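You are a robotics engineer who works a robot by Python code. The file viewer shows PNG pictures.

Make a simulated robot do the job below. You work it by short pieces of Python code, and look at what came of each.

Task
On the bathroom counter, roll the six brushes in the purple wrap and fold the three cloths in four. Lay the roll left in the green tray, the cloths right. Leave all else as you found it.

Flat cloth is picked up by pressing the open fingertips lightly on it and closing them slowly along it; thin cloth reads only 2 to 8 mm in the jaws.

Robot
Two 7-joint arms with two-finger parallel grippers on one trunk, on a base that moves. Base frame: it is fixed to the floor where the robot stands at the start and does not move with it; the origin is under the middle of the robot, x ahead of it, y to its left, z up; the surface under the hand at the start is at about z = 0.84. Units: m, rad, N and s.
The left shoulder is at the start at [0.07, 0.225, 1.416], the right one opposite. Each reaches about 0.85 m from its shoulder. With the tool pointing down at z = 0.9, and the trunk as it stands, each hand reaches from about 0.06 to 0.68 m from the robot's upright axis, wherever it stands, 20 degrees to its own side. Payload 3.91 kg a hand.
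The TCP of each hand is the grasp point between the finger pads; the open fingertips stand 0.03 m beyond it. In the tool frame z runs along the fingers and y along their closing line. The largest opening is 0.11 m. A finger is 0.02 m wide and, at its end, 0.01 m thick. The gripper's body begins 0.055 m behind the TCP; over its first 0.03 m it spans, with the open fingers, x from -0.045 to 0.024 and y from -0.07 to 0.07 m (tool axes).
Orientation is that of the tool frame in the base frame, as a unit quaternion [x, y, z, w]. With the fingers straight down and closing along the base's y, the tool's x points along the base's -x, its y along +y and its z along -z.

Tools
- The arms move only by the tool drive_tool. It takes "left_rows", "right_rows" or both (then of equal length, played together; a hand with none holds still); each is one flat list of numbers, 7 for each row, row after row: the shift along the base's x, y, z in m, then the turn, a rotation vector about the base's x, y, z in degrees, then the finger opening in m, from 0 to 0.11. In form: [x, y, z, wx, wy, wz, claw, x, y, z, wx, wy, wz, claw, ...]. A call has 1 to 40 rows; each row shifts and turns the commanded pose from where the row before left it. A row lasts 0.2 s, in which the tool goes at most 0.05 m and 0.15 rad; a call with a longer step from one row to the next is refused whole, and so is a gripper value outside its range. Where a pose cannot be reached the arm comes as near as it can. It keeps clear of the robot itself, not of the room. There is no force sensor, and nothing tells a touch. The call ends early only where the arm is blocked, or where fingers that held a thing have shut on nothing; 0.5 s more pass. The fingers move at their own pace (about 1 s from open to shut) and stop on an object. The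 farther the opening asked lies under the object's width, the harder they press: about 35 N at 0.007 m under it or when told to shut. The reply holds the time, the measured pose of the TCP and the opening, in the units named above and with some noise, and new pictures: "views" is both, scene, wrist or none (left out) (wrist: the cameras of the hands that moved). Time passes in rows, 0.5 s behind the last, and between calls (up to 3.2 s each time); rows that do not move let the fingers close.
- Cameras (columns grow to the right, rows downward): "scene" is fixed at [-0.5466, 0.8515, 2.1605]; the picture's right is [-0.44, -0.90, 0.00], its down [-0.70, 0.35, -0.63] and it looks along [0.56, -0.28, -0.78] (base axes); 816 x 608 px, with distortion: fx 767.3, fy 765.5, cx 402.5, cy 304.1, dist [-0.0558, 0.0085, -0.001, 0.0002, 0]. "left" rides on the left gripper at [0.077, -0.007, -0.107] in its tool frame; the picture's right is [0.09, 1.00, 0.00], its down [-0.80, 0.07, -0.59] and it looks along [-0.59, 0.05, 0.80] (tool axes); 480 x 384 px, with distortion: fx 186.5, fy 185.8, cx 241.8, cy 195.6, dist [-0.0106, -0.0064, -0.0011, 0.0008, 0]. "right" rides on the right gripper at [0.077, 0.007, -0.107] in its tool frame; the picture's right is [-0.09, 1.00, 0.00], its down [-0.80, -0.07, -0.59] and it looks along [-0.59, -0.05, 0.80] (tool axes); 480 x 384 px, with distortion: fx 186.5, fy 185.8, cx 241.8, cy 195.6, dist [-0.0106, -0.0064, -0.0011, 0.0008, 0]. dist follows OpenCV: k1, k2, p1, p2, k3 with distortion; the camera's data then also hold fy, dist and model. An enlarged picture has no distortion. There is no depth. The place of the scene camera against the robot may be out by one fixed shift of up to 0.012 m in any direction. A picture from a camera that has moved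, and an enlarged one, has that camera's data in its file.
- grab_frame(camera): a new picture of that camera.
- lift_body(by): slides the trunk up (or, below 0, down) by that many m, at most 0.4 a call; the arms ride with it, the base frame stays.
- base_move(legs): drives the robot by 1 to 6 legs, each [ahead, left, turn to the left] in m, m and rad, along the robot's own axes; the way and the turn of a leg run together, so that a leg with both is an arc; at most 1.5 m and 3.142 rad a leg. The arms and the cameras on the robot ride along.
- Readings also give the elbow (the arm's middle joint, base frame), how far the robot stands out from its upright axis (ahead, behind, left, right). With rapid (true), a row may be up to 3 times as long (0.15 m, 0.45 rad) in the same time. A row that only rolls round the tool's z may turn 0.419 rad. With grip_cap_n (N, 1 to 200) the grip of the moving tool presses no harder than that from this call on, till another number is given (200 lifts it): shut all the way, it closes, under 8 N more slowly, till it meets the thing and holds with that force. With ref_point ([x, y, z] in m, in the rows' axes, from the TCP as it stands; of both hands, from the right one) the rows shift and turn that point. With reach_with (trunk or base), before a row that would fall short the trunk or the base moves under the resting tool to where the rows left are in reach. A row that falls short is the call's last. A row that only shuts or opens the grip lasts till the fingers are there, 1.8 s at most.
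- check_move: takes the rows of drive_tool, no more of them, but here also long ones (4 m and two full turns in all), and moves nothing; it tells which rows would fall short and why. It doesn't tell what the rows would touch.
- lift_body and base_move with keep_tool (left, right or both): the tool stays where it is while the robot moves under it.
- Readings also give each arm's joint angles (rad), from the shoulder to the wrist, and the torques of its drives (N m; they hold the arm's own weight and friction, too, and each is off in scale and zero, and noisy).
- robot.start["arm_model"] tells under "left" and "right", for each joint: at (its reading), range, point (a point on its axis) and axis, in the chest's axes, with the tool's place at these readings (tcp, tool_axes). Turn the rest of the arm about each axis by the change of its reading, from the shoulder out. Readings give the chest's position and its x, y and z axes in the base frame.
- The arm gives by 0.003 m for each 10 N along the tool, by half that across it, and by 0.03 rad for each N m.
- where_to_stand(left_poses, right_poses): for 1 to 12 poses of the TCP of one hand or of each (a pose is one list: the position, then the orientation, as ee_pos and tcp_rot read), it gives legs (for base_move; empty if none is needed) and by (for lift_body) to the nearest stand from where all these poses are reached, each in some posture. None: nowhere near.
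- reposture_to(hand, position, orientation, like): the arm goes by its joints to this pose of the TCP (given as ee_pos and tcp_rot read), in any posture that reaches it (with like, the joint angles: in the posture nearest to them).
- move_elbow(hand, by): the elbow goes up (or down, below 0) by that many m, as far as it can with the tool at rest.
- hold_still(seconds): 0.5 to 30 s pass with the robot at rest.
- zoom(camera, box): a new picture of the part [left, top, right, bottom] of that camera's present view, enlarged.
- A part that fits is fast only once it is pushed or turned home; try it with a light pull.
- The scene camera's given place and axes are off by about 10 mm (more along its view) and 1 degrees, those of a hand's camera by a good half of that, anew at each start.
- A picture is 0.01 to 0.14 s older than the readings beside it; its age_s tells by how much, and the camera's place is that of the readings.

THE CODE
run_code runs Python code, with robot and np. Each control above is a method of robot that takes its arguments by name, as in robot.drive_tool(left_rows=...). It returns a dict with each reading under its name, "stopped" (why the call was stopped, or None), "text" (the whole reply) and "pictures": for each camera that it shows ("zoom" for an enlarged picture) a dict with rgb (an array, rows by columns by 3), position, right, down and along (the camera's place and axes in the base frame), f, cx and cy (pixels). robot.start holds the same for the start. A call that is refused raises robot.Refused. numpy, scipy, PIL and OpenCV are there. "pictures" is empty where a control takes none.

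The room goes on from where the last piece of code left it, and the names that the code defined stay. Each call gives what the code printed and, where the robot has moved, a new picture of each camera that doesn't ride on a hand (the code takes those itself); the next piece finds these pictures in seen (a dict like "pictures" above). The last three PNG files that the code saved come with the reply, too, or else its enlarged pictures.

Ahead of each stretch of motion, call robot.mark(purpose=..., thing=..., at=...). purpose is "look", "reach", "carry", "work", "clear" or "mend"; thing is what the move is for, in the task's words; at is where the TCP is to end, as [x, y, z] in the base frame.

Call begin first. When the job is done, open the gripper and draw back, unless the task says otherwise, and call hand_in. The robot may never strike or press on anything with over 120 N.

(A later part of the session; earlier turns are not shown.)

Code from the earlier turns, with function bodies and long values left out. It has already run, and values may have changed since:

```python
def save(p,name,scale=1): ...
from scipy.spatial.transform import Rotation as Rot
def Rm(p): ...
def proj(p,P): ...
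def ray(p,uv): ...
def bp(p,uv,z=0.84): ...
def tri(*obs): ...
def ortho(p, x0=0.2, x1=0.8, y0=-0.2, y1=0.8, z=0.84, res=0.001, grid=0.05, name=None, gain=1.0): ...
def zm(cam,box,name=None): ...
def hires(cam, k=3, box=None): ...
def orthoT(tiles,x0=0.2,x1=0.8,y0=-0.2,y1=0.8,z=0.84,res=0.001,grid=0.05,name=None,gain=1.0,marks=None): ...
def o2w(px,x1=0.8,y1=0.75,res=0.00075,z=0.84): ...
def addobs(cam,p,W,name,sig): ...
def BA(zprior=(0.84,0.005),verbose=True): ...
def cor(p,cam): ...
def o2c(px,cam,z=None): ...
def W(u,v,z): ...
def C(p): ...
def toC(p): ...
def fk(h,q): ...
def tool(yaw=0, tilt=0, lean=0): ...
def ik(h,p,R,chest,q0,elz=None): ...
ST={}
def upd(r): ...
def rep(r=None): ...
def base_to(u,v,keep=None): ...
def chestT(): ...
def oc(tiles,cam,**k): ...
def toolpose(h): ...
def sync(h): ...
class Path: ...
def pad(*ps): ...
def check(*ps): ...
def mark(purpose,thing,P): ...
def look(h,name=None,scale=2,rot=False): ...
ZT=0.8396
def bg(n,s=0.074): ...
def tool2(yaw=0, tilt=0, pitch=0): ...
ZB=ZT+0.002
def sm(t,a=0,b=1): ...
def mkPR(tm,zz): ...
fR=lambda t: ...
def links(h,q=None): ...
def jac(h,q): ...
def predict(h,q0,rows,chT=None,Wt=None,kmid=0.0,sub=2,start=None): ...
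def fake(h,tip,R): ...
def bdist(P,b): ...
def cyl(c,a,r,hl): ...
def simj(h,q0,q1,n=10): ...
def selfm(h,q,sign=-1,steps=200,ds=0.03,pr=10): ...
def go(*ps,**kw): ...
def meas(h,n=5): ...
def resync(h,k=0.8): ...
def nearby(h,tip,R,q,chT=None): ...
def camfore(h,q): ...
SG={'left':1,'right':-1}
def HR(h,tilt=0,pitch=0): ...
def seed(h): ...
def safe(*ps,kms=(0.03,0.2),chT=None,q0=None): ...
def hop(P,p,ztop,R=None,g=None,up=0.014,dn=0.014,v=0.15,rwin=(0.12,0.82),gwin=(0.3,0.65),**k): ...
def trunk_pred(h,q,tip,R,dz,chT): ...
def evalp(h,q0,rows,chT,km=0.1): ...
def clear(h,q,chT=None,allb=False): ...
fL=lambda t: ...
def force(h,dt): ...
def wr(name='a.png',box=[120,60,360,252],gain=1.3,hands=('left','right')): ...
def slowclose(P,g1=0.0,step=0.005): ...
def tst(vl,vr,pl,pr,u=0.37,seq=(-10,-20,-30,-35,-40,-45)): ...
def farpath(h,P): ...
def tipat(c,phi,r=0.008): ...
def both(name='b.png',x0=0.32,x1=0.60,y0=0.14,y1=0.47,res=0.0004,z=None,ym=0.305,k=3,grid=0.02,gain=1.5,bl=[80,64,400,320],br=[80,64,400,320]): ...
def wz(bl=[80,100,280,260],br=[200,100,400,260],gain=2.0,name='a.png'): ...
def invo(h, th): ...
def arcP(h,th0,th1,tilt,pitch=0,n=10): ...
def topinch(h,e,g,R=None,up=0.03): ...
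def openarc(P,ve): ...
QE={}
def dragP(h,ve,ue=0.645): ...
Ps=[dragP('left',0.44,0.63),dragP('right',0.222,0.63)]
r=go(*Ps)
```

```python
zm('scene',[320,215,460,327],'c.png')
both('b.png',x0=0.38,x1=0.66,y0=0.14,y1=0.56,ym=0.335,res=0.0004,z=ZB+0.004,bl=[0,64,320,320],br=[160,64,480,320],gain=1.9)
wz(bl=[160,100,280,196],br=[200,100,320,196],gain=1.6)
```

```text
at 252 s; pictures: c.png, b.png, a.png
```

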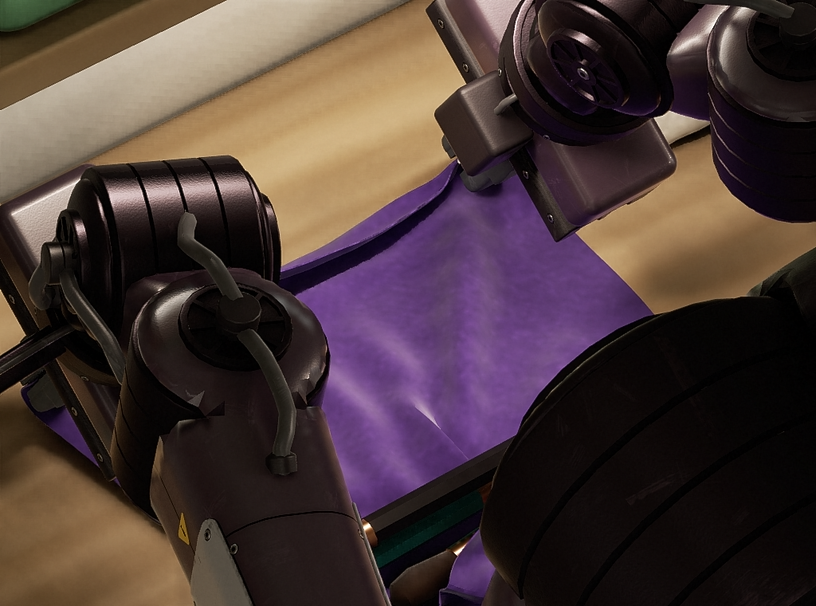

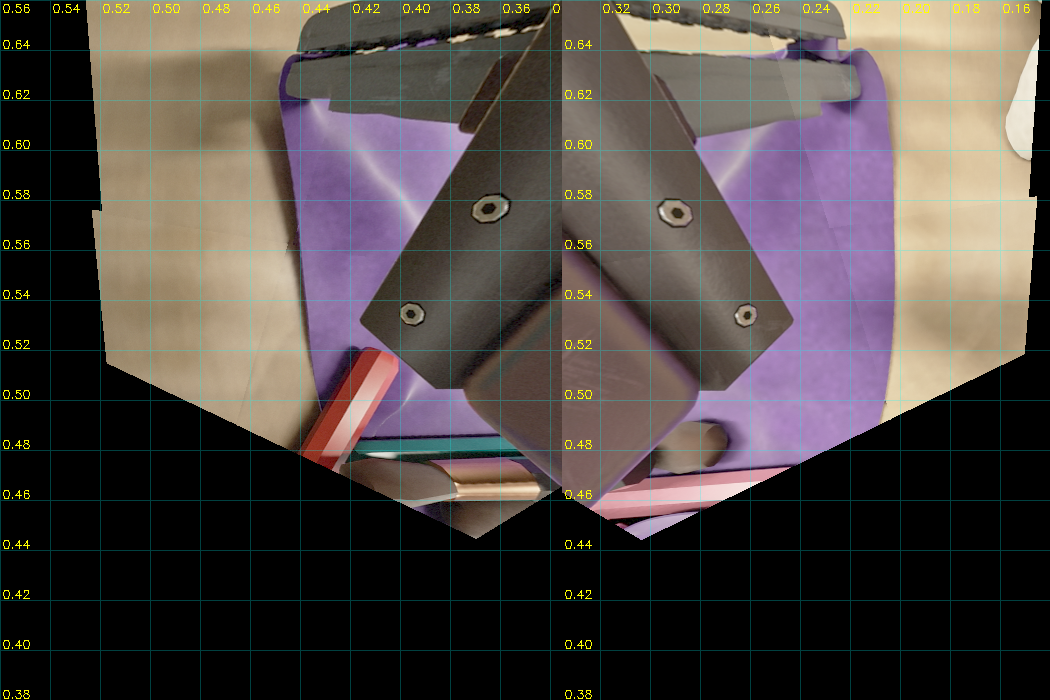

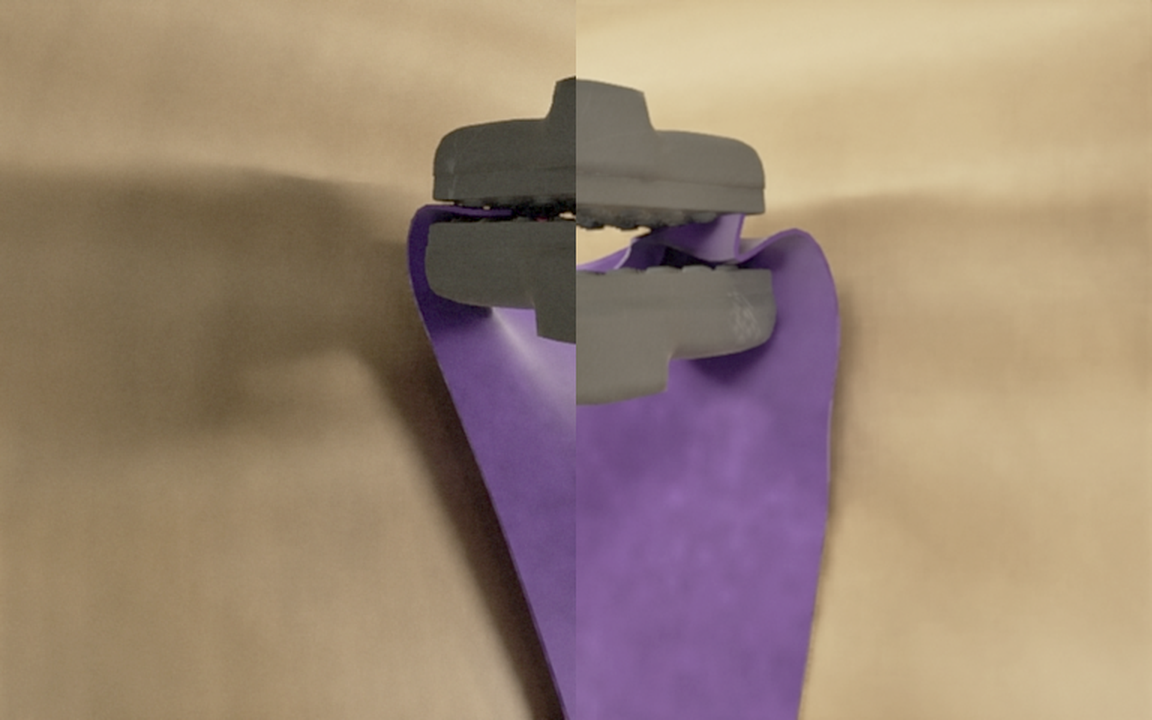

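```python
Ps=[]
for h,dv,vb in (('left',0.011,0.43),('right',-0.011,0.235)):
    P=Path(h); P.by([0.003,dv,0],n=3,v=0.04); P.grip(0.022); p0=P.p.copy()
    P.bez([p0+[0.03,0,0.0],p0+[0.03,0,0.035],p0+[-0.03,0,0.04]],n=5,v=0.12,ease=(True,False))
    P.bez([[0.52,(p0[1]+vb)/2,0.905],[0.46,vb,0.92],[0.43,vb,0.925]],HR(h,24,0),0.03,v=0.18,ease=(False,True)); Ps.append(P)
safe(*Ps); check(*Ps)
```

```text
left 15 rows err 0.000 shel 0.017(j6,r9) coun 0.050(body,r4) cam 0.071 j6 -1.43..-1.04 |j5| 0.14 end [-0.3   0.32 -0.32  2.21 -0.14 -1.43 -0.98]
left 15 rows err 0.000 shel 0.010(j6,r9) coun 0.050(body,r4) cam 0.063 j6 -1.44..-1.01 |j5| 0.76 end [-0.25  0.28 -0.19  2.18 -0.76 -1.44 -0.49]
right 15 rows err 0.000 shel 0.018(j6,r9) coun 0.050(body,r1) cam 0.064 j6 -1.56..-1.06 |j5| 0.38 end [ 0.14  0.42 -0.97  2.06  0.38 -1.56 -0.93]
right 15 rows err 0.000 shel 0.012(j6,r9) coun 0.050(body,r1) cam 0.056 j6 -1.56..-1.07 |j5| 0.21 end [ 0.07  0.37 -0.78  2.06 -0.21 -1.56 -0.52]
15 rows: every row is in reach
at 252 s; pictures: scene
```

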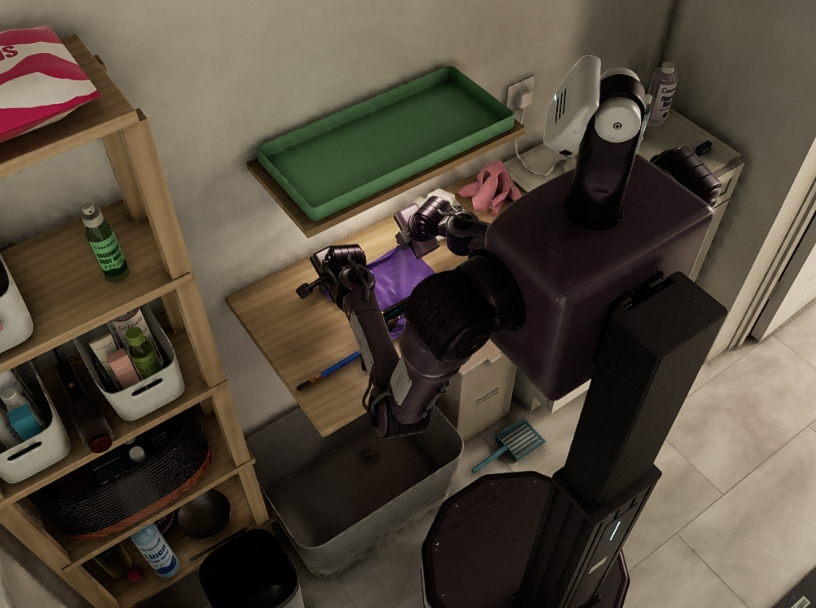

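```python
Ps=[]
for h,dv,vb in (('left',0.011,0.42),('right',-0.011,0.235)):
    P=Path(h); P.by([0.003,dv,0],n=3,v=0.04); P.grip(0.022); p0=P.p.copy()
    P.bez([p0+[0.026,0,0.001],p0+[0.026,0,0.03],p0+[-0.03,0,0.03]],HR(h,42,0),n=5,v=0.12,ease=(True,False),rwin=(0.2,0.8))
    P.bez([[0.53,(p0[1]+vb)/2,0.89],[0.47,vb,0.90],[0.445,vb,0.90]],HR(h,24,0),0.03,v=0.18,ease=(False,True),rwin=(0.3,1)); Ps.append(P)
safe(*Ps)
```

```text
left 15 rows err 0.000 shel 0.048(j6,r8) coun 0.050(body,r4) cam 0.076 j6 -1.38..-0.94 |j5| 0.21 end [-0.23  0.33 -0.42  2.1   0.05 -1.38 -1.09]
left 15 rows err 0.000 shel 0.040(j5,r6) coun 0.050(body,r4) cam 0.067 j6 -1.37..-0.93 |j5| 0.62 end [-0.16  0.38 -0.33  2.08 -0.62 -1.37 -0.47]
right 15 rows err 0.000 shel 0.050(j6,r8) coun 0.050(body,r1) cam 0.074 j6 -1.48..-0.99 |j5| 0.65 end [ 0.13  0.35 -0.97  1.95  0.61 -1.48 -1.18]
right 15 rows err 0.000 shel 0.042(j6,r8) coun 0.050(body,r1) cam 0.062 j6 -1.48..-1.02 |j5| 0.29 end [ 0.1   0.38 -0.82  1.97 -0.06 -1.48 -0.63]
at 252 s; pictures: none, as the robot has not moved
```

```python
mark('mend','purple wrap',Ps[0]); r=go(*Ps,grip_cap_n=200)
wr(box=[0,0,480,384],gain=1.6)
both('b.png',x0=0.36,x1=0.68,y0=0.16,y1=0.54,ym=0.33,res=0.0004,z=ZB+0.004,bl=[80,0,480,256],br=[0,0,400,256],gain=1.9)
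```

```text
["left joints allow a turn about the tool's z of: [3.84, -2.443]", "right joints allow a turn about the tool's z of: [5.061, -3.665]"]
left tip [0.4448 0.4195 0.8999] err mm [-0.3 -0.4 -0.1] deg [-0.1 -0.2 -0.2] g 0.0306 el [0.04 0.6  1.06] q [-0.23  0.33 -0.47  2.1   0.25 -1.38 -1.25]
right tip [0.4454 0.2357 0.8994] err mm [ 0.3  0.8 -0.6] deg [-0.2 -0.1  0.1] g 0.0301 el [ 0.14 -0.02  1.06] q [ 0.14  0.33 -1.01  1.93  0.83 -1.47 -1.37]
rows 15 chest z 1.3402 clock 256.4 wall 34s 15:45
left clear 0.100 ('j6', 'shelf')
right clear 0.104 ('body', 'shelf')
at 256 s; pictures: scene, a.png, b.png
```

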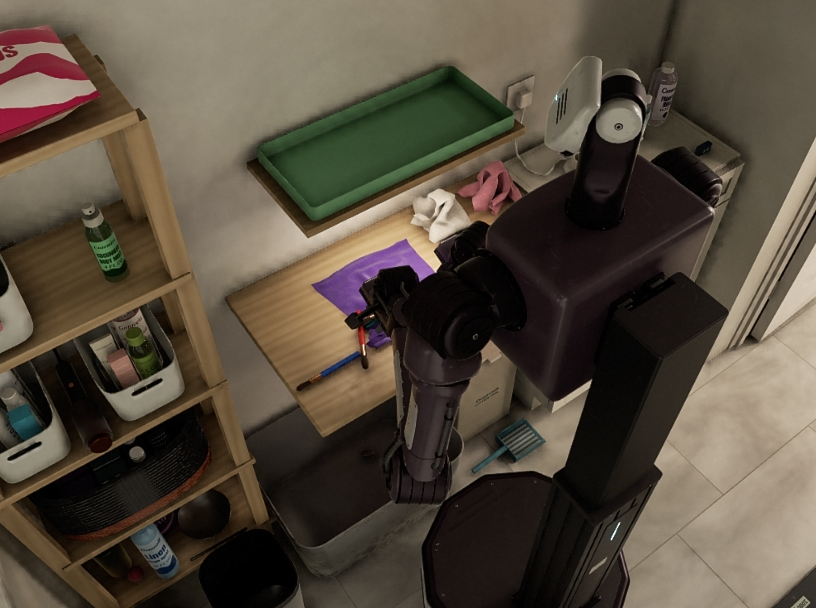

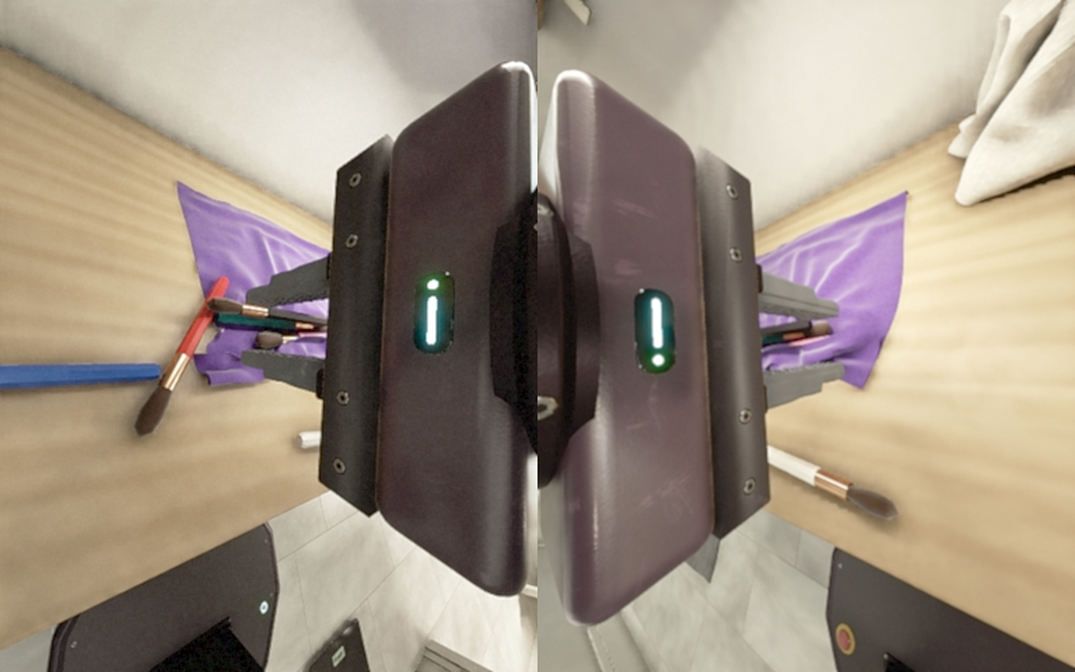

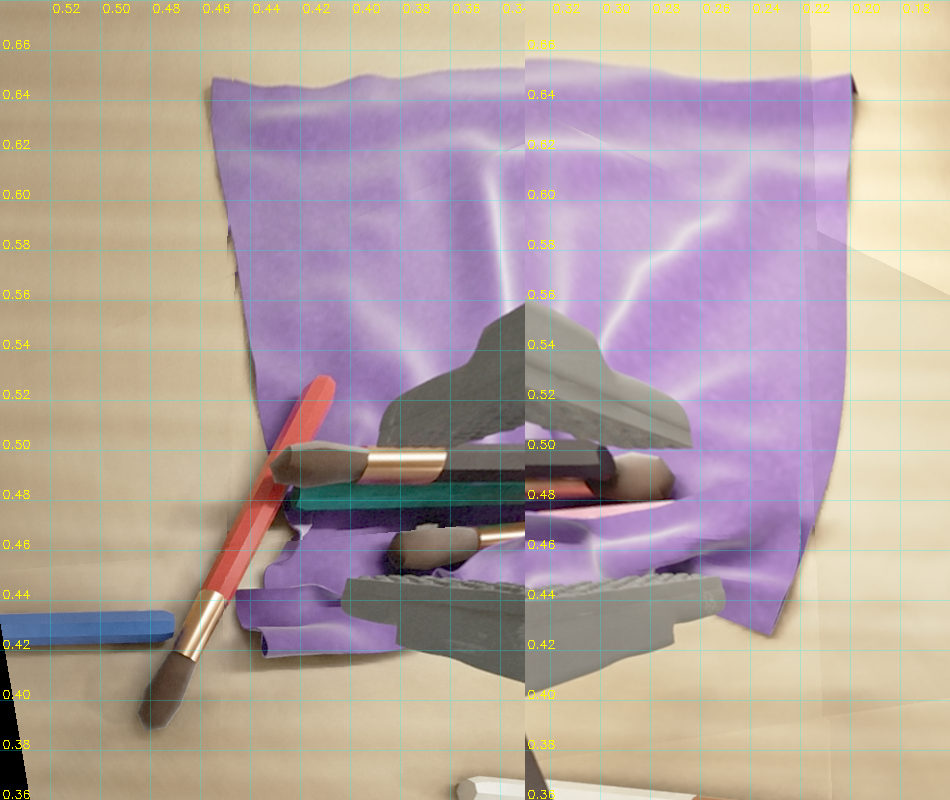

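```python
oc(hires('left',4,[120,0,360,192]),'left',name='a.png',x0=0.37,x1=0.55,y0=0.37,y1=0.53,res=0.0002,z=ZT+0.007,grid=0.01,gain=1.9)
oc(hires('right',4,[180,64,420,256]),'right',name='b.png',x0=0.33,x1=0.51,y0=0.17,y1=0.37,res=0.0002,z=ZT+0.007,grid=0.01,gain=1.9)
zm('scene',[320,295,420,375],'c.png')
```

```text
at 256 s; pictures: a.png, b.png, c.png
```

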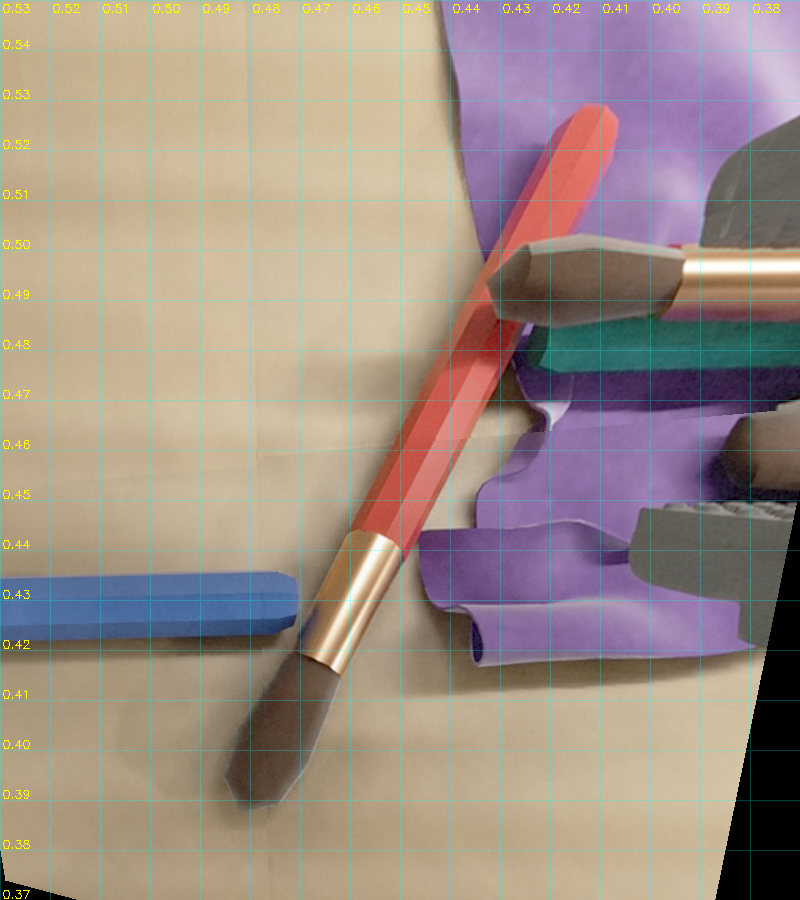

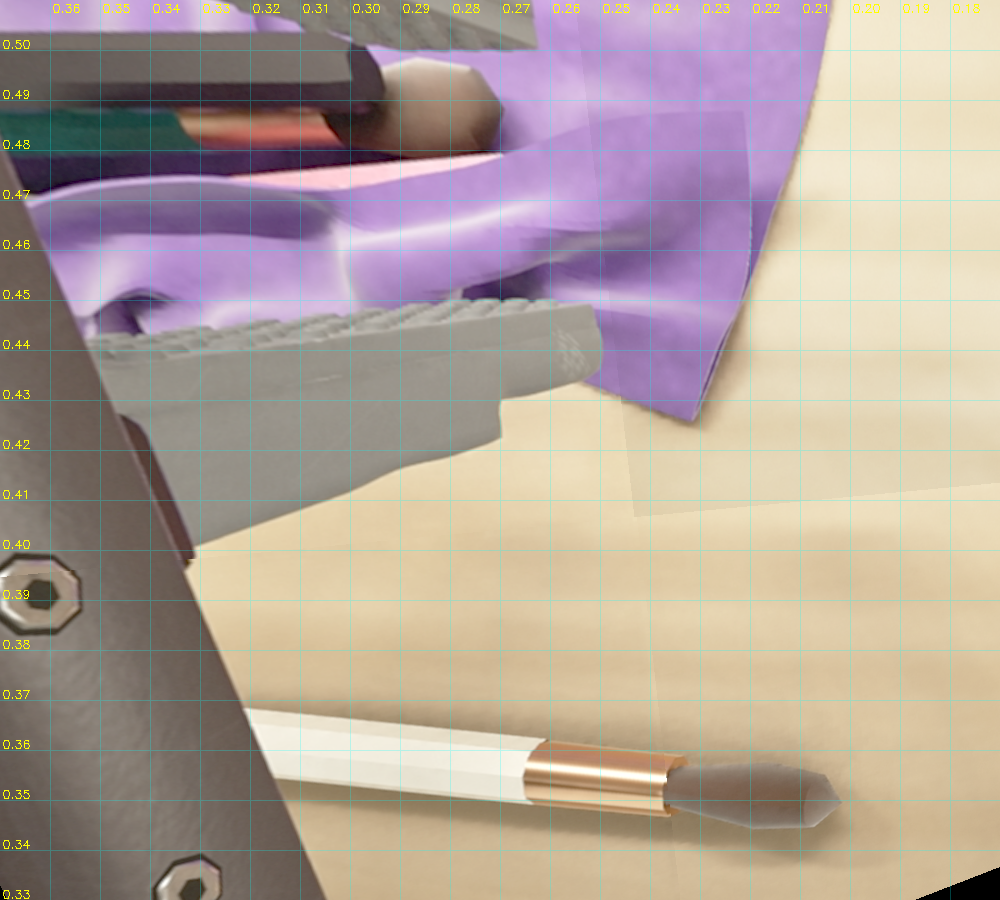

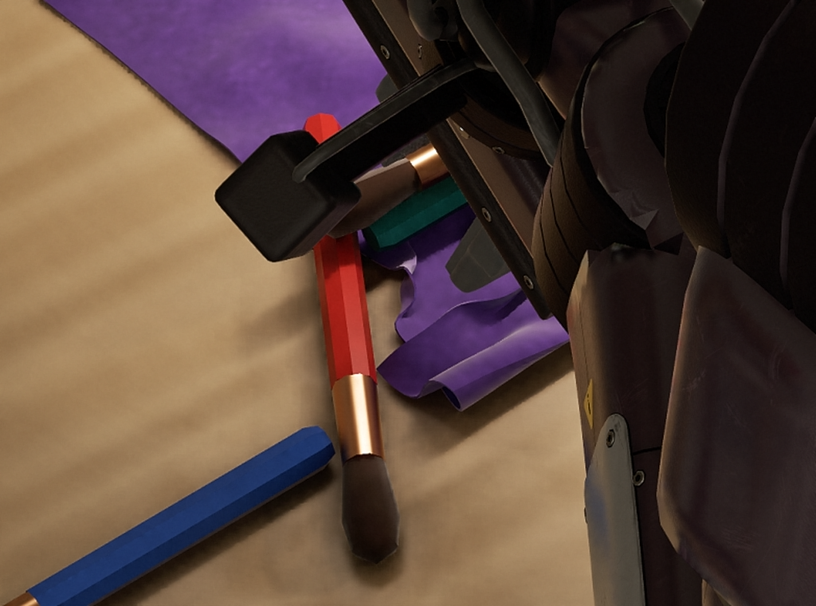

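```python
def HY(h,dy=0,tilt=0,pitch=0): return tool2(-90*SG[h]+dy,tilt,pitch)
Pr=Path('right'); e=np.array([0.3572,0.277,0.8418]); Rw=HY('right',-5.8,6)
Pr.bez([[0.40,0.25,0.905],e+[-0.003,0,0.045],e+[0,0,0.001]],Rw,0.028,n=7,v=0.16,rwin=(0,0.8)); Pr.grip(0.007)
safe(Pr); 
Pr2=fake('right',Pr.p,Pr.R); Pr2.g=0.007; e2=np.array([0.345,0.108,0.8431])
Pr2.hop(e2,0.865,HY('right',0,6),v=0.18); 
P=Path('left'); eb=np.array([0.4865,0.362,0.8575])
P.hold(3); P.bez([[0.46,0.385,0.895],eb+[-0.004,0,0.024],eb+[-0.002,0,0.015]],HY('left',0,14),0.026,n=6,v=0.15)
safe(P)
```

```text
right 8 rows err 0.000  cam 0.067 j6 -1.71..-1.52 |j5| 0.83 end [ 0.04  0.18 -1.    1.8   0.75 -1.63 -1.22]
right 8 rows err 0.000  cam 0.059 j6 -1.68..-1.51 |j5| 0.73 end [-0.03  0.18 -0.86  1.84  0.26 -1.61 -0.86]
left 9 rows err 0.000 shel 0.039(j6,r9) cam 0.073 j6 -1.53..-1.38 |j5| 0.22 end [ 0.02  0.11 -0.49  1.78  0.13 -1.53 -1.19]
left 9 rows err 0.000 shel 0.033(j6,r9) cam 0.066 j6 -1.53..-1.38 |j5| 0.17 end [ 0.02  0.11 -0.43  1.78 -0.17 -1.53 -0.95]
at 256 s; pictures: none, as the robot has not moved
```

```python
for i,(pt,R,g) in enumerate(Pr.rows):
    if i>=len(Pr.rows)-2: Pr.rows[i]=(np.r_[pt[:2],0.8432],R,g)
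mark('mend','white brush',Pr); r=go(Pr,grip_cap_n=20)
Pr=Path('right'); Pr.hop([0.345,0.108,0.8436],0.865,HY('right',0,6),v=0.18); Pr.grip(0.028)
Pr.bez([Pr.p+[0,0,0.03],[0.38,0.14,0.895],[0.43,0.19,0.895]],HY('right',0,18),0.026,n=5,v=0.18)
safe(Pr,P,kms=(0.1,)); mark('mend','black brush',P); r=go(P,Pr)
oc(hires('left',4,[120,0,360,192]),'left',name='a.png',x0=0.43,x1=0.54,y0=0.33,y1=0.49,res=0.00015,z=0.861,grid=0.01,gain=1.9)
zm('left',[140,60,340,220],'b.png')
```

```text
["right joints allow a turn about the tool's z of: [0.873, -3.316]"]
right tip [0.3573 0.2772 0.8424] err mm [ 0.1  0.2 -0.8] deg [-0.   0.   0.3] g 0.0123 el [0.11 0.02 1.04] q [ 0.05  0.18 -1.03  1.79  0.89 -1.63 -1.32]
rows 8 chest z 1.3402 clock 259.5 wall 6s 15:49
right clear 0.088 ('body', 'counter')
right 14 rows err 0.000  cam 0.069 j6 -1.68..-1.52 |j5| 0.84 end [-0.07  0.3  -0.66  2.02  0.33 -1.53 -1.19]
left 9 rows err 0.000 shel 0.036(j6,r9) cam 0.070 j6 -1.53..-1.38 |j5| 0.20 end [ 0.02  0.11 -0.46  1.78 -0.02 -1.53 -1.07]
["left joints allow a turn about the tool's z of: [3.142, -5.411]", "right joints allow a turn about the tool's z of: [5.061, -3.142]"]
left tip [0.4848 0.3611 0.8723] err mm [ 0.2 -1.  -0.2] deg [ 0.2 -0.3  0.1] g 0.0275 el [0.12 0.54 1.04] q [ 0.03  0.13 -0.54  1.78  0.21 -1.53 -1.23]
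right tip [0.431  0.1901 0.8941] err mm [ 1.1  0.1 -0.8] deg [-0.1  0.2 -0. ] g 0.0273 el [ 0.1  -0.02  1.05] q [ 0.    0.3  -0.81  1.98  0.88 -1.54 -1.61]
rows 14 chest z 1.3406 clock 262.7 wall 8s 15:49
left clear 0.042 ('j6', 'shelf')
right clear 0.102 ('j6', 'shelf')
at 263 s; pictures: scene, a.png, b.png
```

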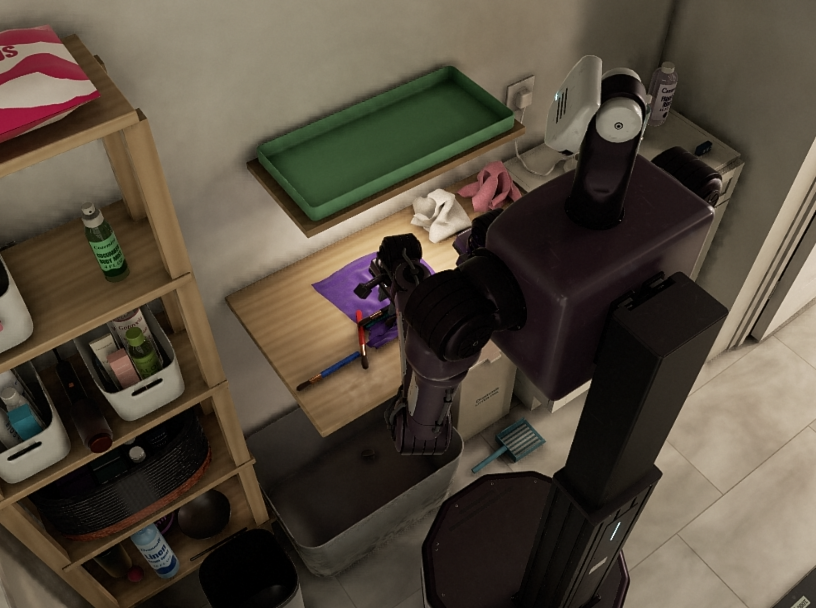

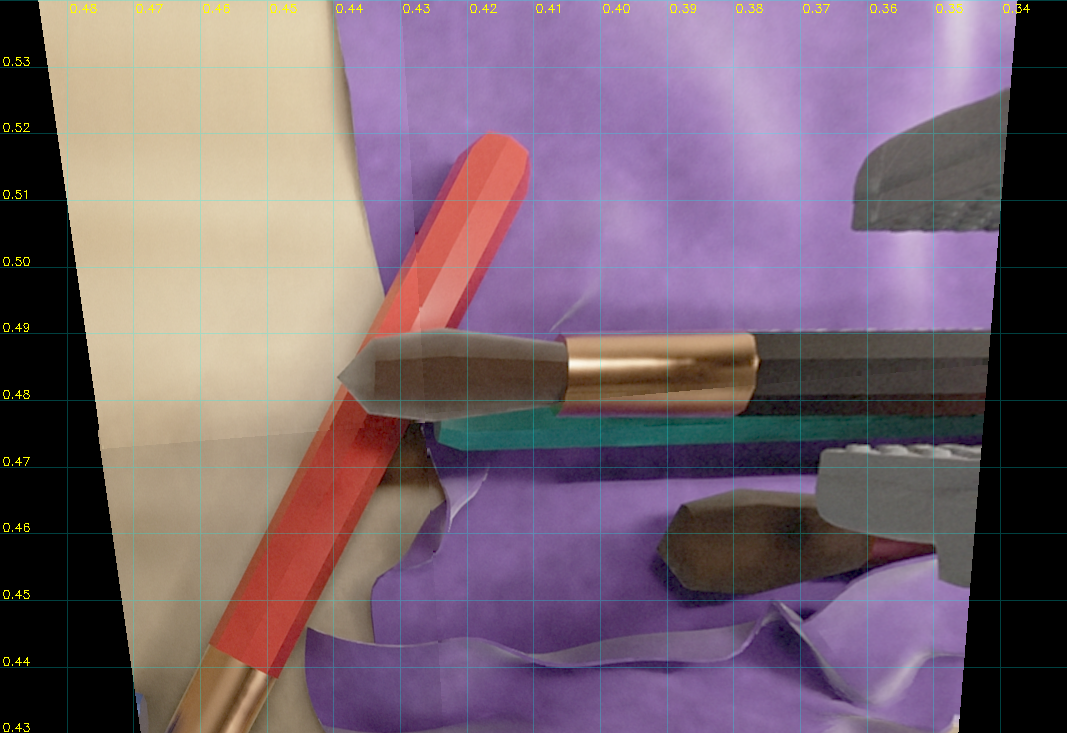

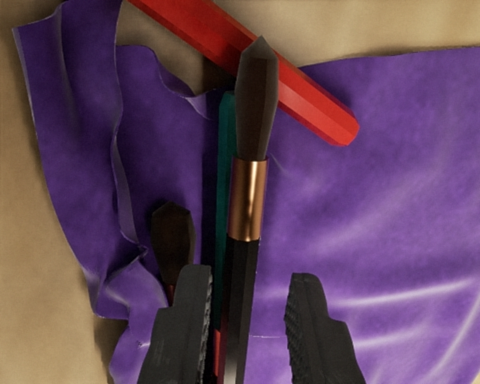

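```python
P=Path('left'); P.line([0.4836,0.362,0.8582],HY('left',0,9),n=2,v=0.08); P.grip(0.007)
safe(P,kms=(0.1,)); mark('mend','black brush',P); r=go(P,grip_cap_n=20)
P=Path('left'); p0=P.p.copy(); e=np.array([0.352,0.550,0.8436])
P.bez([p0+[-0.004,0,0.022],p0+[-0.05,0.02,0.035],[0.37,0.50,0.895],e+[0,0,0.03],e],HY('left',0,9),v=0.18); P.grip(0.028)
P.bez([e+[0,0,0.04],[0.40,0.50,0.90],[0.455,0.446,0.872]],tool2(-90+63-180+180,6,0),0.024,v=0.18)
safe(P); check(P)
```

```text
left 3 rows err 0.000 shel 0.038(j6,r1) cam 0.072 j6 -1.58..-1.55 |j5| 0.16 end [ 0.05  0.05 -0.44  1.7   0.1  -1.58 -1.22]
["left joints allow a turn about the tool's z of: [3.142, -5.411]"]
left tip [0.4835 0.3612 0.858 ] err mm [-0.2 -0.9 -0.2] deg [ 0.3 -0.1 -0.1] g 0.0123 el [0.12 0.52 1.04] q [ 0.05  0.06 -0.48  1.7   0.18 -1.58 -1.26]
rows 3 chest z 1.3405 clock 265.7 wall 28s 15:50
left clear 0.039 ('j6', 'shelf')
left 20 rows err 0.000 shel 0.034(j6,r1) cam 0.050 j6 -1.68..-1.45 |j5| 0.46 end [-0.06  0.1  -0.31  1.85  0.46 -1.67 -0.6 ]
left 20 rows err 0.000 shel 0.033(j6,r1) cam 0.048 j6 -1.68..-1.45 |j5| 0.25 end [-0.09  0.06 -0.22  1.86  0.18 -1.66 -0.41]
20 rows: every row is in reach
at 266 s; pictures: scene
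```

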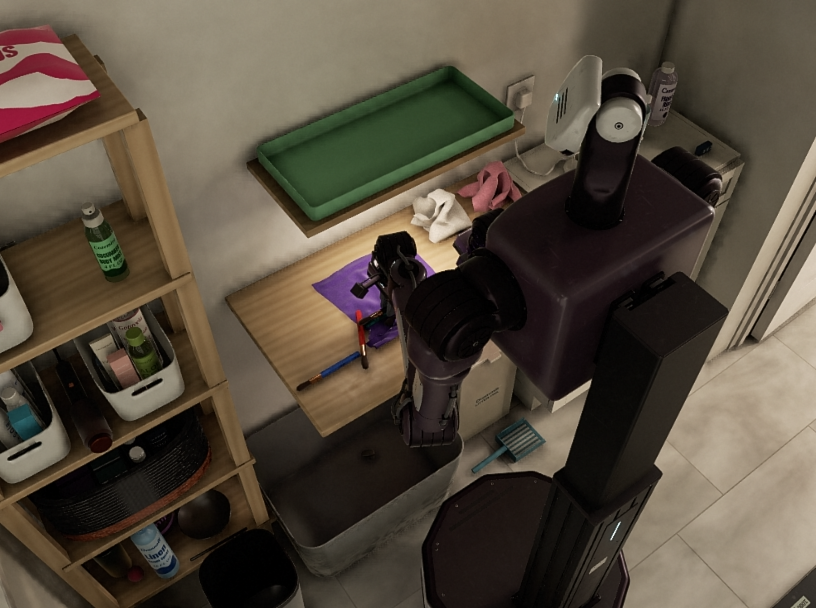

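```python
P=Path('left'); p0=P.p.copy(); e=np.array([0.352,0.550,0.8436])
P.bez([p0+[-0.004,0,0.022],p0+[-0.05,0.02,0.035],[0.37,0.50,0.895],e+[0,0,0.03],e],HY('left',0,9),v=0.18); P.grip(0.028)
er=np.array([0.503,0.4235,0.846]); Rr=tool2(-27,0,22)
P.bez([e+[0,0,0.04],[0.42,0.50,0.90],er+[-0.01,0.005,0.04],er+[0,0,0.02]],Rr,0.025,v=0.18,rwin=(0.15,0.9))
safe(P); P2=fake('left',P.p,P.R)
```

```text
left 21 rows err 0.000 shel 0.034(j6,r1) cam 0.072 j6 -1.64..-1.34 |j5| 0.43 end [-0.11 -0.29 -0.01  1.82  0.42 -1.34 -0.96]
left 21 rows err 0.000 shel 0.033(j6,r1) cam 0.067 j6 -1.64..-1.36 |j5| 0.27 end [-0.13 -0.21  0.01  1.83  0.07 -1.36 -0.61]
at 266 s; pictures: none, as the robot has not moved
```

```python
def mk(Rr):
    P=Path('left'); p0=P.p.copy(); e=np.array([0.352,0.550,0.8436])
    P.bez([p0+[-0.004,0,0.022],p0+[-0.05,0.02,0.035],[0.37,0.50,0.895],e+[0,0,0.03],e],HY('left',0,9),v=0.18); P.grip(0.028)
    P.bez([e+[0,0,0.04],[0.42,0.50,0.90],er+[-0.015,0.003,0.04],er+[-0.004,0,0.02]],Rr,0.025,v=0.18,rwin=(0.15,0.9)); return P
for Rr in (tool2(-27,20,0),tool2(-27,16,8),tool2(-27,25,0)):
    P=mk(Rr); P.line(er,n=2); p0=P.p.copy(); Rp=Rot.from_euler('z',-63,degrees=True)*Rr
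    P.bez([p0+[-0.008,0,0.03],[0.44,0.46,0.89],[0.39,0.50,0.88],[0.39,0.505,0.8445]],Rp,v=0.18,rwin=(0.2,0.85)); safe(P)
```

```text
left 34 rows err 0.000 shel 0.034(j6,r1) cam 0.068 j6 -1.67..-1.30 |j5| 0.87 end [-0.16 -0.36  0.29  1.93  0.87 -1.64 -2.8 ]
left 34 rows err 0.067 shel 0.033(j6,r1) cam 0.053 j6 -1.69..-1.32 |j5| 1.47 end [-0.16 -0.37  0.3   1.93  0.85 -1.64 -2.78]
left 34 rows err 0.092 shel 0.034(j6,r1) cam 0.054 j6 -1.83..-1.21 |j5| 1.47 end [-0.11 -0.28  0.28  1.85  1.06 -1.77 -2.95]
left 34 rows err 0.388 shel 0.033(j6,r1) rack 0.037(body,r30) cam 0.052 j6 -2.00..-0.31 |j5| 1.47 end [ 1.62 -0.25  2.5   1.85  1.06 -0.32  1.54]
left 34 rows err 0.095 shel 0.034(j6,r1) cam 0.062 j6 -1.73..-1.17 |j5| 1.47 end [-0.1  -0.4   0.4   1.9   0.97 -1.69 -3.  ]
left 34 rows err 0.110 shel 0.033(j6,r1) cam 0.068 j6 -1.80..-1.22 |j5| 1.47 end [-0.1  -0.4   0.41  1.91  0.94 -1.68 -2.98]
at 266 s; pictures: none, as the robot has not moved
```

```python
P=Path('left'); p0=P.p.copy(); e=np.array([0.352,0.550,0.8436])
P.bez([p0+[-0.004,0,0.022],p0+[-0.05,0.02,0.035],[0.37,0.50,0.895],e+[0,0,0.03],e],HY('left',0,9),v=0.18); P.grip(0.028); P.by([0.005,0.005,0.035],n=3)
for er,tl in (([0.503,0.4235,0.8445],8),([0.503,0.4235,0.8445],3)):
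    er=np.array(er); Rr=tool2(153,tl,0); Pr=Path('right'); Pr.hold(4)
    Pr.bez([[0.44,0.28,0.895],er+[-0.03,-0.03,0.035],er+[-0.004,0,0.018]],Rr,0.025,v=0.18); Pr.line(er,n=2); p0=Pr.p.copy()
    Pr.bez([p0+[-0.008,0,0.03],[0.43,0.38,0.895],[0.40,0.15,0.90],[0.385,0.06,0.88],[0.385,0.06,0.843]],Rot.from_euler('z',-63,degrees=True)*Rr,v=0.2,rwin=(0.2,0.85)); safe(Pr)
```

```text
right 29 rows err 0.000 shel 0.021(j6,r18) cam 0.077 j6 -1.76..-1.43 |j5| 0.86 end [-0.26  0.27 -0.32  1.97  0.38 -1.63 -1.57]
right 29 rows err 0.000 shel 0.016(j6,r18) cam 0.063 j6 -1.77..-1.41 |j5| 0.77 end [-0.29  0.18 -0.15  1.97 -0.21 -1.62 -1.17]
right 29 rows err 0.000 shel 0.009(j6,r19) cam 0.069 j6 -1.80..-1.45 |j5| 0.86 end [-0.29  0.05 -0.04  1.96 -0.18 -1.65 -1.35]
right 29 rows err 0.000 shel 0.009(j6,r19) cam 0.066 j6 -1.81..-1.44 |j5| 0.77 end [-0.29  0.04 -0.03  1.96 -0.22 -1.65 -1.32]
at 266 s; pictures: none, as the robot has not moved
```

```python
er=np.array([0.466,0.443,0.8440]); Rr=tool2(153,8,0); Pr=Path('right'); Pr.hold(5)
P=Path('left'); p0=P.p.copy(); e=np.array([0.352,0.550,0.8436])
P.bez([p0+[-0.004,0,0.022],p0+[-0.05,0.02,0.035],[0.37,0.50,0.895],e+[0,0,0.03],e],HY('left',0,9),v=0.18); P.grip(0.028); P.bez([e+[0,0,0.03],e+[0.0,0.035,0.05]],HY('left',0,14),n=4)
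Pr.hold(len(P.rows)-12)
Pr.bez([[0.43,0.28,0.895],er+[-0.02,-0.03,0.04],er+[-0.003,0,0.022]],Rr,0.023,v=0.18)
safe(P,Pr); check(P,Pr)
print([ (round(a[0][1],2),round(b[0][1],2)) for a,b in zip(P.rows,Pr.rows)])
```

```text
left 14 rows err 0.000 shel 0.034(j6,r1) cam 0.072 j6 -1.64..-1.45 |j5| 0.17 end [-0.43 -0.36  0.43  2.25 -0.09 -1.5  -2.02]
left 14 rows err 0.000 shel 0.033(j6,r1) cam 0.070 j6 -1.64..-1.45 |j5| 0.49 end [-0.44 -0.26  0.25  2.24  0.49 -1.51 -2.41]
right 17 rows err 0.000 shel 0.032(j6,r17) cam 0.080 j6 -1.61..-1.53 |j5| 0.86 end [ 0.39 -0.32 -0.88  1.12  0.09 -1.53 -1.84]
right 17 rows err 0.000 shel 0.029(j6,r17) cam 0.069 j6 -1.61..-1.52 |j5| 0.77 end [ 0.45 -0.31 -0.82  1.09 -0.45 -1.52 -1.37]
17 rows: right hand would fall short: row 14, 15, 16 (row 14: the arm would meet the robot's body; short by 0.018 m and 0.07 rad; the last pose is in reach with the trunk moved by -0.2 m; with reach_with the robot looks for a place from which the rows are in reach)
[(np.float64(0.37), np.float64(0.19)), (np.float64(0.38), np.float64(0.19)), (np.float64(0.41), np.float64(0.19)), (np.float64(0.44), np.float64(0.19)), (np.float64(0.46), np.float64(0.19)), (np.float64(0.49), np.float64(0.19)), (np.float64(0.52), np.float64(0.19)), (np.float64(0.55), np.float64(0.2)), (np.float64(0.55), np.float64(0.23)), (np.float64(0.55), np.float64(0.27)), (np.float64(0.55), np.float64(0.3)), (np.float64(0.56), np.float64(0.34)), (np.float64(0.58), np.float64(0.37)), (np.float64(0.59), np.float64(0.4)), (np.float64(0.59), np.float64(0.42)), (np.float64(0.59), np.float64(0.44)), (np.float64(0.59), np.float64(0.44))]
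at 266 s; pictures: scene
```

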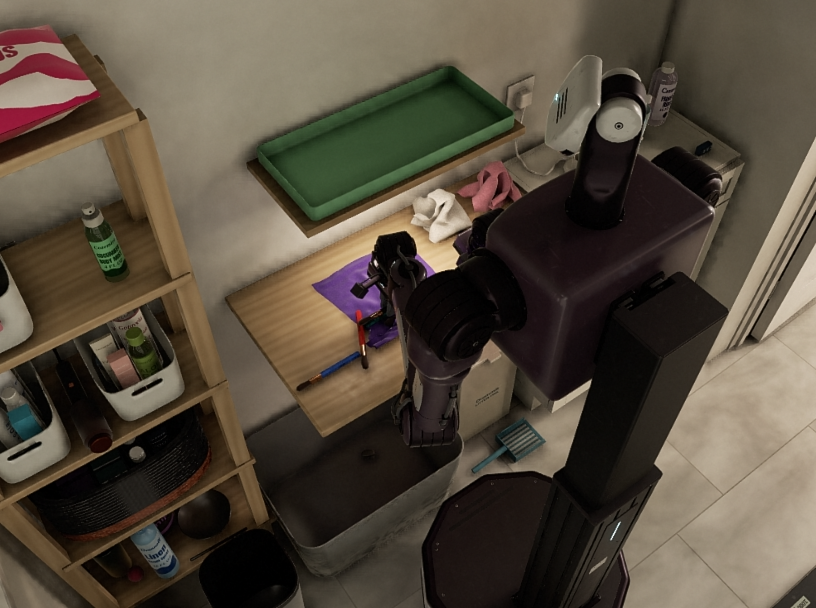

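```python
e=np.array([0.352,0.550,0.8436]); er=np.array([0.466,0.443,0.8445])
def mk(p,roll,t2,yaw2,park):
    P=Path('left'); p0=P.p.copy()
    P.bez([p0+[-0.004,0,0.022],p0+[-0.05,0.02,0.035],[0.37,0.50,0.895],e+[0,0,0.03],e],HY('left',0,9),v=0.18); P.grip(0.028); n0=len(P.rows)
    Rr=Rot.from_euler('z',63,degrees=True)*HY('left',0,roll,p)
    P.bez([e+[0,0,0.04],[0.42,0.49,0.89],er+[-0.005,0.0,0.03],er],Rr,0.025,v=0.18,rwin=(0.15,0.85)); n1=len(P.rows); p0=P.p.copy()
    P.bez([p0+[-0.004,0,0.03],[0.44,0.48,0.885],np.array(park)+[0,0,0.03],park],Rot.from_euler('z',yaw2,degrees=True)*HY('left',0,t2,p),v=0.18,rwin=(0.2,0.85))
    return P,n0,n1
for p,roll,t2,yaw2,park in ((8,10,9,0,[0.39,0.54,0.844]),(8,15,5,0,[0.47,0.54,0.844]),(12,10,5,0,[0.47,0.54,0.844]),(12,0,5,0,[0.47,0.54,0.844]),(5,20,5,0,[0.47,0.54,0.844]),(0,20,5,0,[0.47,0.54,0.844]),(0,20,9,0,[0.39,0.54,0.844])):
    P,n0,n1=mk(p,roll,t2,yaw2,park); Q,s=evalp('left',ST['left_joint angles'],P.rows,chestT(),0.05)
    print(p,roll,t2,park,s,'minj2 %.2f'%min(q[1] for q in Q),np.round(Q[n0-1],2),np.round(Q[n1-1],2),np.round(Q[-1],2))
```

```text
8 10 9 [0.39, 0.54, 0.844] err 0.000 shel 0.033(j6,r1) cam 0.056 j6 -1.64..-1.45 |j5| 0.47 minj2 -0.36 [-0.49 -0.16  0.22  2.11 -0.04 -1.45 -1.8 ] [-0.06  0.19 -0.43  1.79  0.45 -1.51 -0.47] [-0.24 -0.36  0.47  1.99 -0.33 -1.55 -1.8 ]
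8 15 5 [0.47, 0.54, 0.844] err 0.000 shel 0.033(j6,r1) rack 0.058(body,r32) cam 0.057 j6 -1.67..-1.45 |j5| 0.51 minj2 -0.20 [-0.49 -0.16  0.22  2.11 -0.04 -1.45 -1.8 ] [-0.01  0.3  -0.59  1.79  0.49 -1.5  -0.35] [ 0.02 -0.19  0.39  1.72 -0.3  -1.64 -1.67]
12 10 5 [0.47, 0.54, 0.844] err 0.000 shel 0.033(j6,r1) rack 0.048(body,r32) cam 0.062 j6 -1.70..-1.42 |j5| 0.49 minj2 -0.28 [-0.49 -0.16  0.22  2.11 -0.04 -1.45 -1.8 ] [-0.12  0.15 -0.39  1.83  0.46 -1.42 -0.54] [ 0.07 -0.26  0.5   1.7  -0.32 -1.66 -1.75]
12 0 5 [0.47, 0.54, 0.844] err 0.000 shel 0.033(j6,r1) rack 0.048(body,r32) cam 0.062 j6 -1.69..-1.45 |j5| 0.40 minj2 -0.27 [-0.49 -0.16  0.22  2.11 -0.04 -1.45 -1.8 ] [-0.14 -0.1  -0.12  1.81  0.38 -1.48 -0.76] [ 0.06 -0.25  0.48  1.7  -0.26 -1.66 -1.79]
5 20 5 [0.47, 0.54, 0.844] err 0.000 shel 0.033(j6,r1) coun 0.059(body,r21) cam 0.053 j6 -1.66..-1.45 |j5| 0.50 minj2 -0.16 [-0.49 -0.16  0.22  2.11 -0.04 -1.45 -1.8 ] [ 0.12  0.39 -0.77  1.75  0.49 -1.58 -0.19] [-0.01 -0.14  0.31  1.73 -0.28 -1.62 -1.6 ]
0 20 5 [0.47, 0.54, 0.844] err 0.000 shel 0.033(j6,r1) cam 0.043 j6 -1.71..-1.45 |j5| 0.45 minj2 -0.16 [-0.49 -0.16  0.22  2.11 -0.04 -1.45 -1.8 ] [ 0.17  0.36 -0.77  1.69  0.43 -1.67 -0.15] [-0.05 -0.03  0.17  1.74 -0.23 -1.6  -1.51]
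0 20 9 [0.39, 0.54, 0.844] err 0.000 shel 0.033(j6,r1) cam 0.043 j6 -1.71..-1.45 |j5| 0.45 minj2 -0.16 [-0.49 -0.16  0.22  2.11 -0.04 -1.45 -1.8 ] [ 0.17  0.36 -0.77  1.69  0.43 -1.67 -0.15] [-0.36 -0.1   0.21  2.02 -0.24 -1.49 -1.55]
at 266 s; pictures: none, as the robot has not moved
```

```python
P=Path('left'); p0=P.p.copy(); e=np.array([0.358,0.546,0.8438])
P.bez([p0+[-0.004,0,0.022],p0+[-0.05,0.02,0.035],[0.38,0.50,0.89],e+[0,0,0.03],e],HY('left',0,11),v=0.18); P.grip(0.028)
P.bez([e+[0,0,0.035],[0.385,0.52,0.885],[0.41,0.49,0.885]],Rot.from_euler('z',25,degrees=True)*HY('left',0,13,4),0.024,v=0.18,rwin=(0.2,1))
safe(P); check(P); mark('mend','black brush',P); r=go(P)
oc(hires('left',4,[120,96,360,288]),'left',name='a.png',x0=0.38,x1=0.54,y0=0.36,y1=0.52,res=0.0002,z=ZT+0.007,grid=0.01,gain=1.9)
```

```text
left 15 rows err 0.000 shel 0.034(j6,r1) cam 0.072 j6 -1.63..-1.41 |j5| 0.24 end [-0.35  0.13 -0.16  2.11  0.24 -1.52 -1.18]
left 15 rows err 0.000 shel 0.033(j6,r1) cam 0.066 j6 -1.63..-1.41 |j5| 0.32 end [-0.36  0.09 -0.07  2.12 -0.09 -1.52 -0.94]
15 rows: every row is in reach
["left joints allow a turn about the tool's z of: [2.967, -4.887]"]
left tip [0.4097 0.49   0.885 ] err mm [-0.4 -0.2 -0.1] deg [ 0.4 -0.2  0.2] g 0.0253 el [0.01 0.56 1.06] q [-0.34  0.18 -0.22  2.12  0.37 -1.52 -1.23]
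rows 15 chest z 1.3404 clock 269.7 wall 11s 15:52
left clear 0.107 ('j6', 'shelf')
at 270 s; pictures: scene, a.png
```

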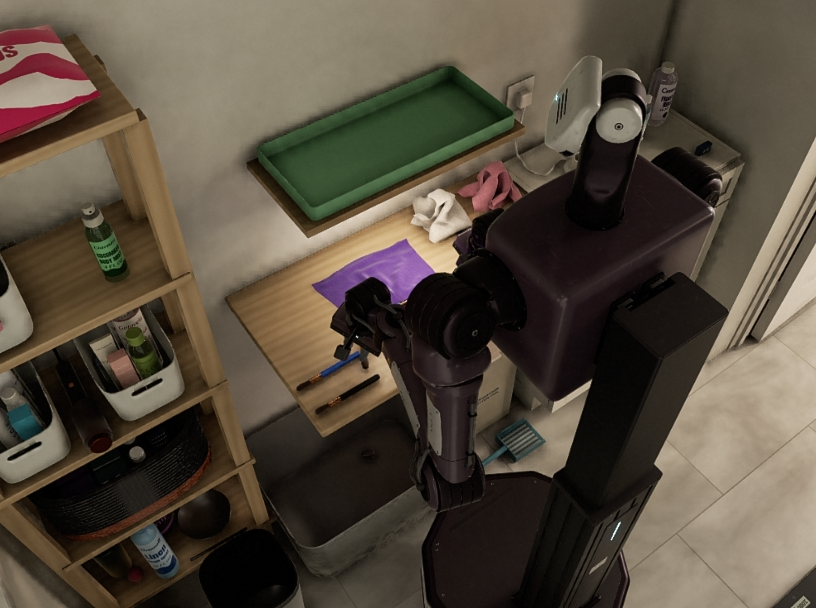

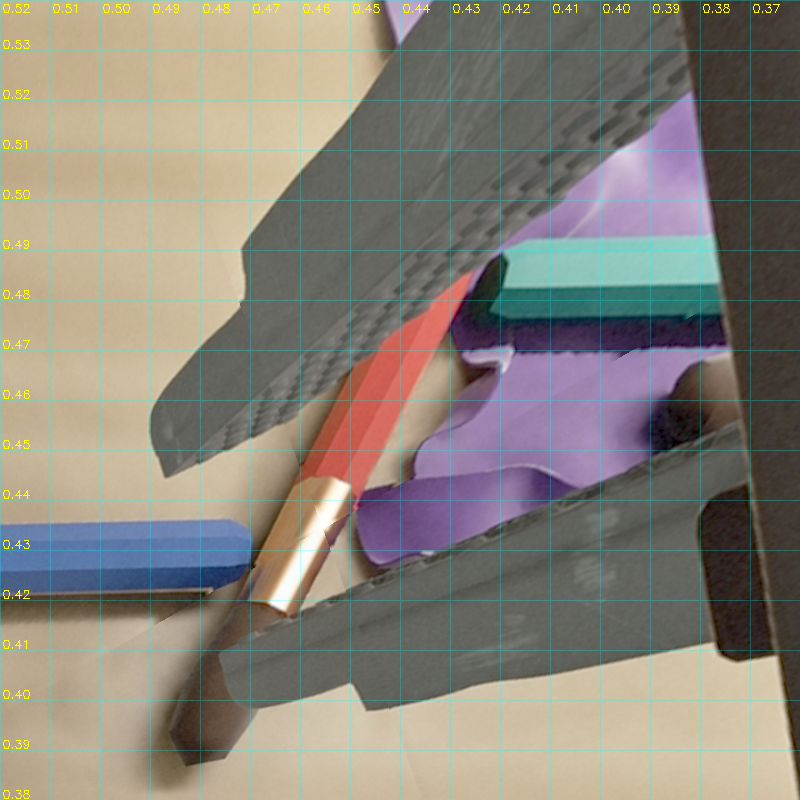

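```python
er=np.array([0.467,0.4425,0.8452]); Rr=Rot.from_euler('z',63,degrees=True)*HY('left',0,6,9)
P=Path('left'); P.bez([[0.44,0.465,0.885],er+[-0.004,0.0,0.03],er],Rr,0.024,v=0.15,rwin=(0,0.75),n=6); P.grip(0.007)
safe(P); r0=check(P)
if 'every row' in r0['text']:
    mark('mend','red brush',P); r=go(P,grip_cap_n=20)
    zm('left',[140,60,340,220],'b.png')
    P=Path('left'); p0=P.p.copy(); park=np.array([0.394,0.540,0.8448])
    P.bez([p0+[-0.002,0,0.035],[0.44,0.49,0.885],park+[0,0,0.035],park],HY('left',0,11,9),v=0.16,rwin=(0.2,0.85)); safe(P); check(P)
```

```text
left 8 rows err 0.000 shel 0.058(j6,r5) cam 0.059 j6 -1.58..-1.50 |j5| 0.59 end [-0.08  0.08 -0.34  1.78  0.56 -1.5  -0.69]
left 8 rows err 0.000  cam 0.057 j6 -1.57..-1.50 |j5| 0.39 end [-0.1   0.09 -0.29  1.8   0.29 -1.5  -0.46]
8 rows: every row is in reach
["left joints allow a turn about the tool's z of: [4.189, -4.538]"]
left tip [0.4669 0.442  0.8449] err mm [-0.2 -0.6 -0.3] deg [ 0.3 -0.1 -0. ] g 0.0123 el [0.09 0.53 1.04] q [-0.08  0.09 -0.37  1.79  0.61 -1.5  -0.71]
rows 8 chest z 1.3404 clock 272.8 wall 19s 15:53
left clear 0.068 ('j6', 'shelf')
left 11 rows err 0.000 shel 0.055(j6,r2) cam 0.060 j6 -1.56..-1.52 |j5| 0.60 end [-0.25 -0.36  0.34  2.    0.35 -1.52 -2.37]
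left 11 rows err 0.000 shel 0.058(j6,r2) cam 0.058 j6 -1.58..-1.52 |j5| 0.72 end [-0.24 -0.35  0.32  1.99  0.45 -1.52 -2.45]
11 rows: left hand would fall short: row 9, 11 (row 9: the arm would meet the robot's body; short by 0.013 m and 0.14 rad; another posture of the arm reaches the last pose; with reach_with the robot looks for a place from which the rows are in reach)
at 273 s; pictures: scene, b.png
```

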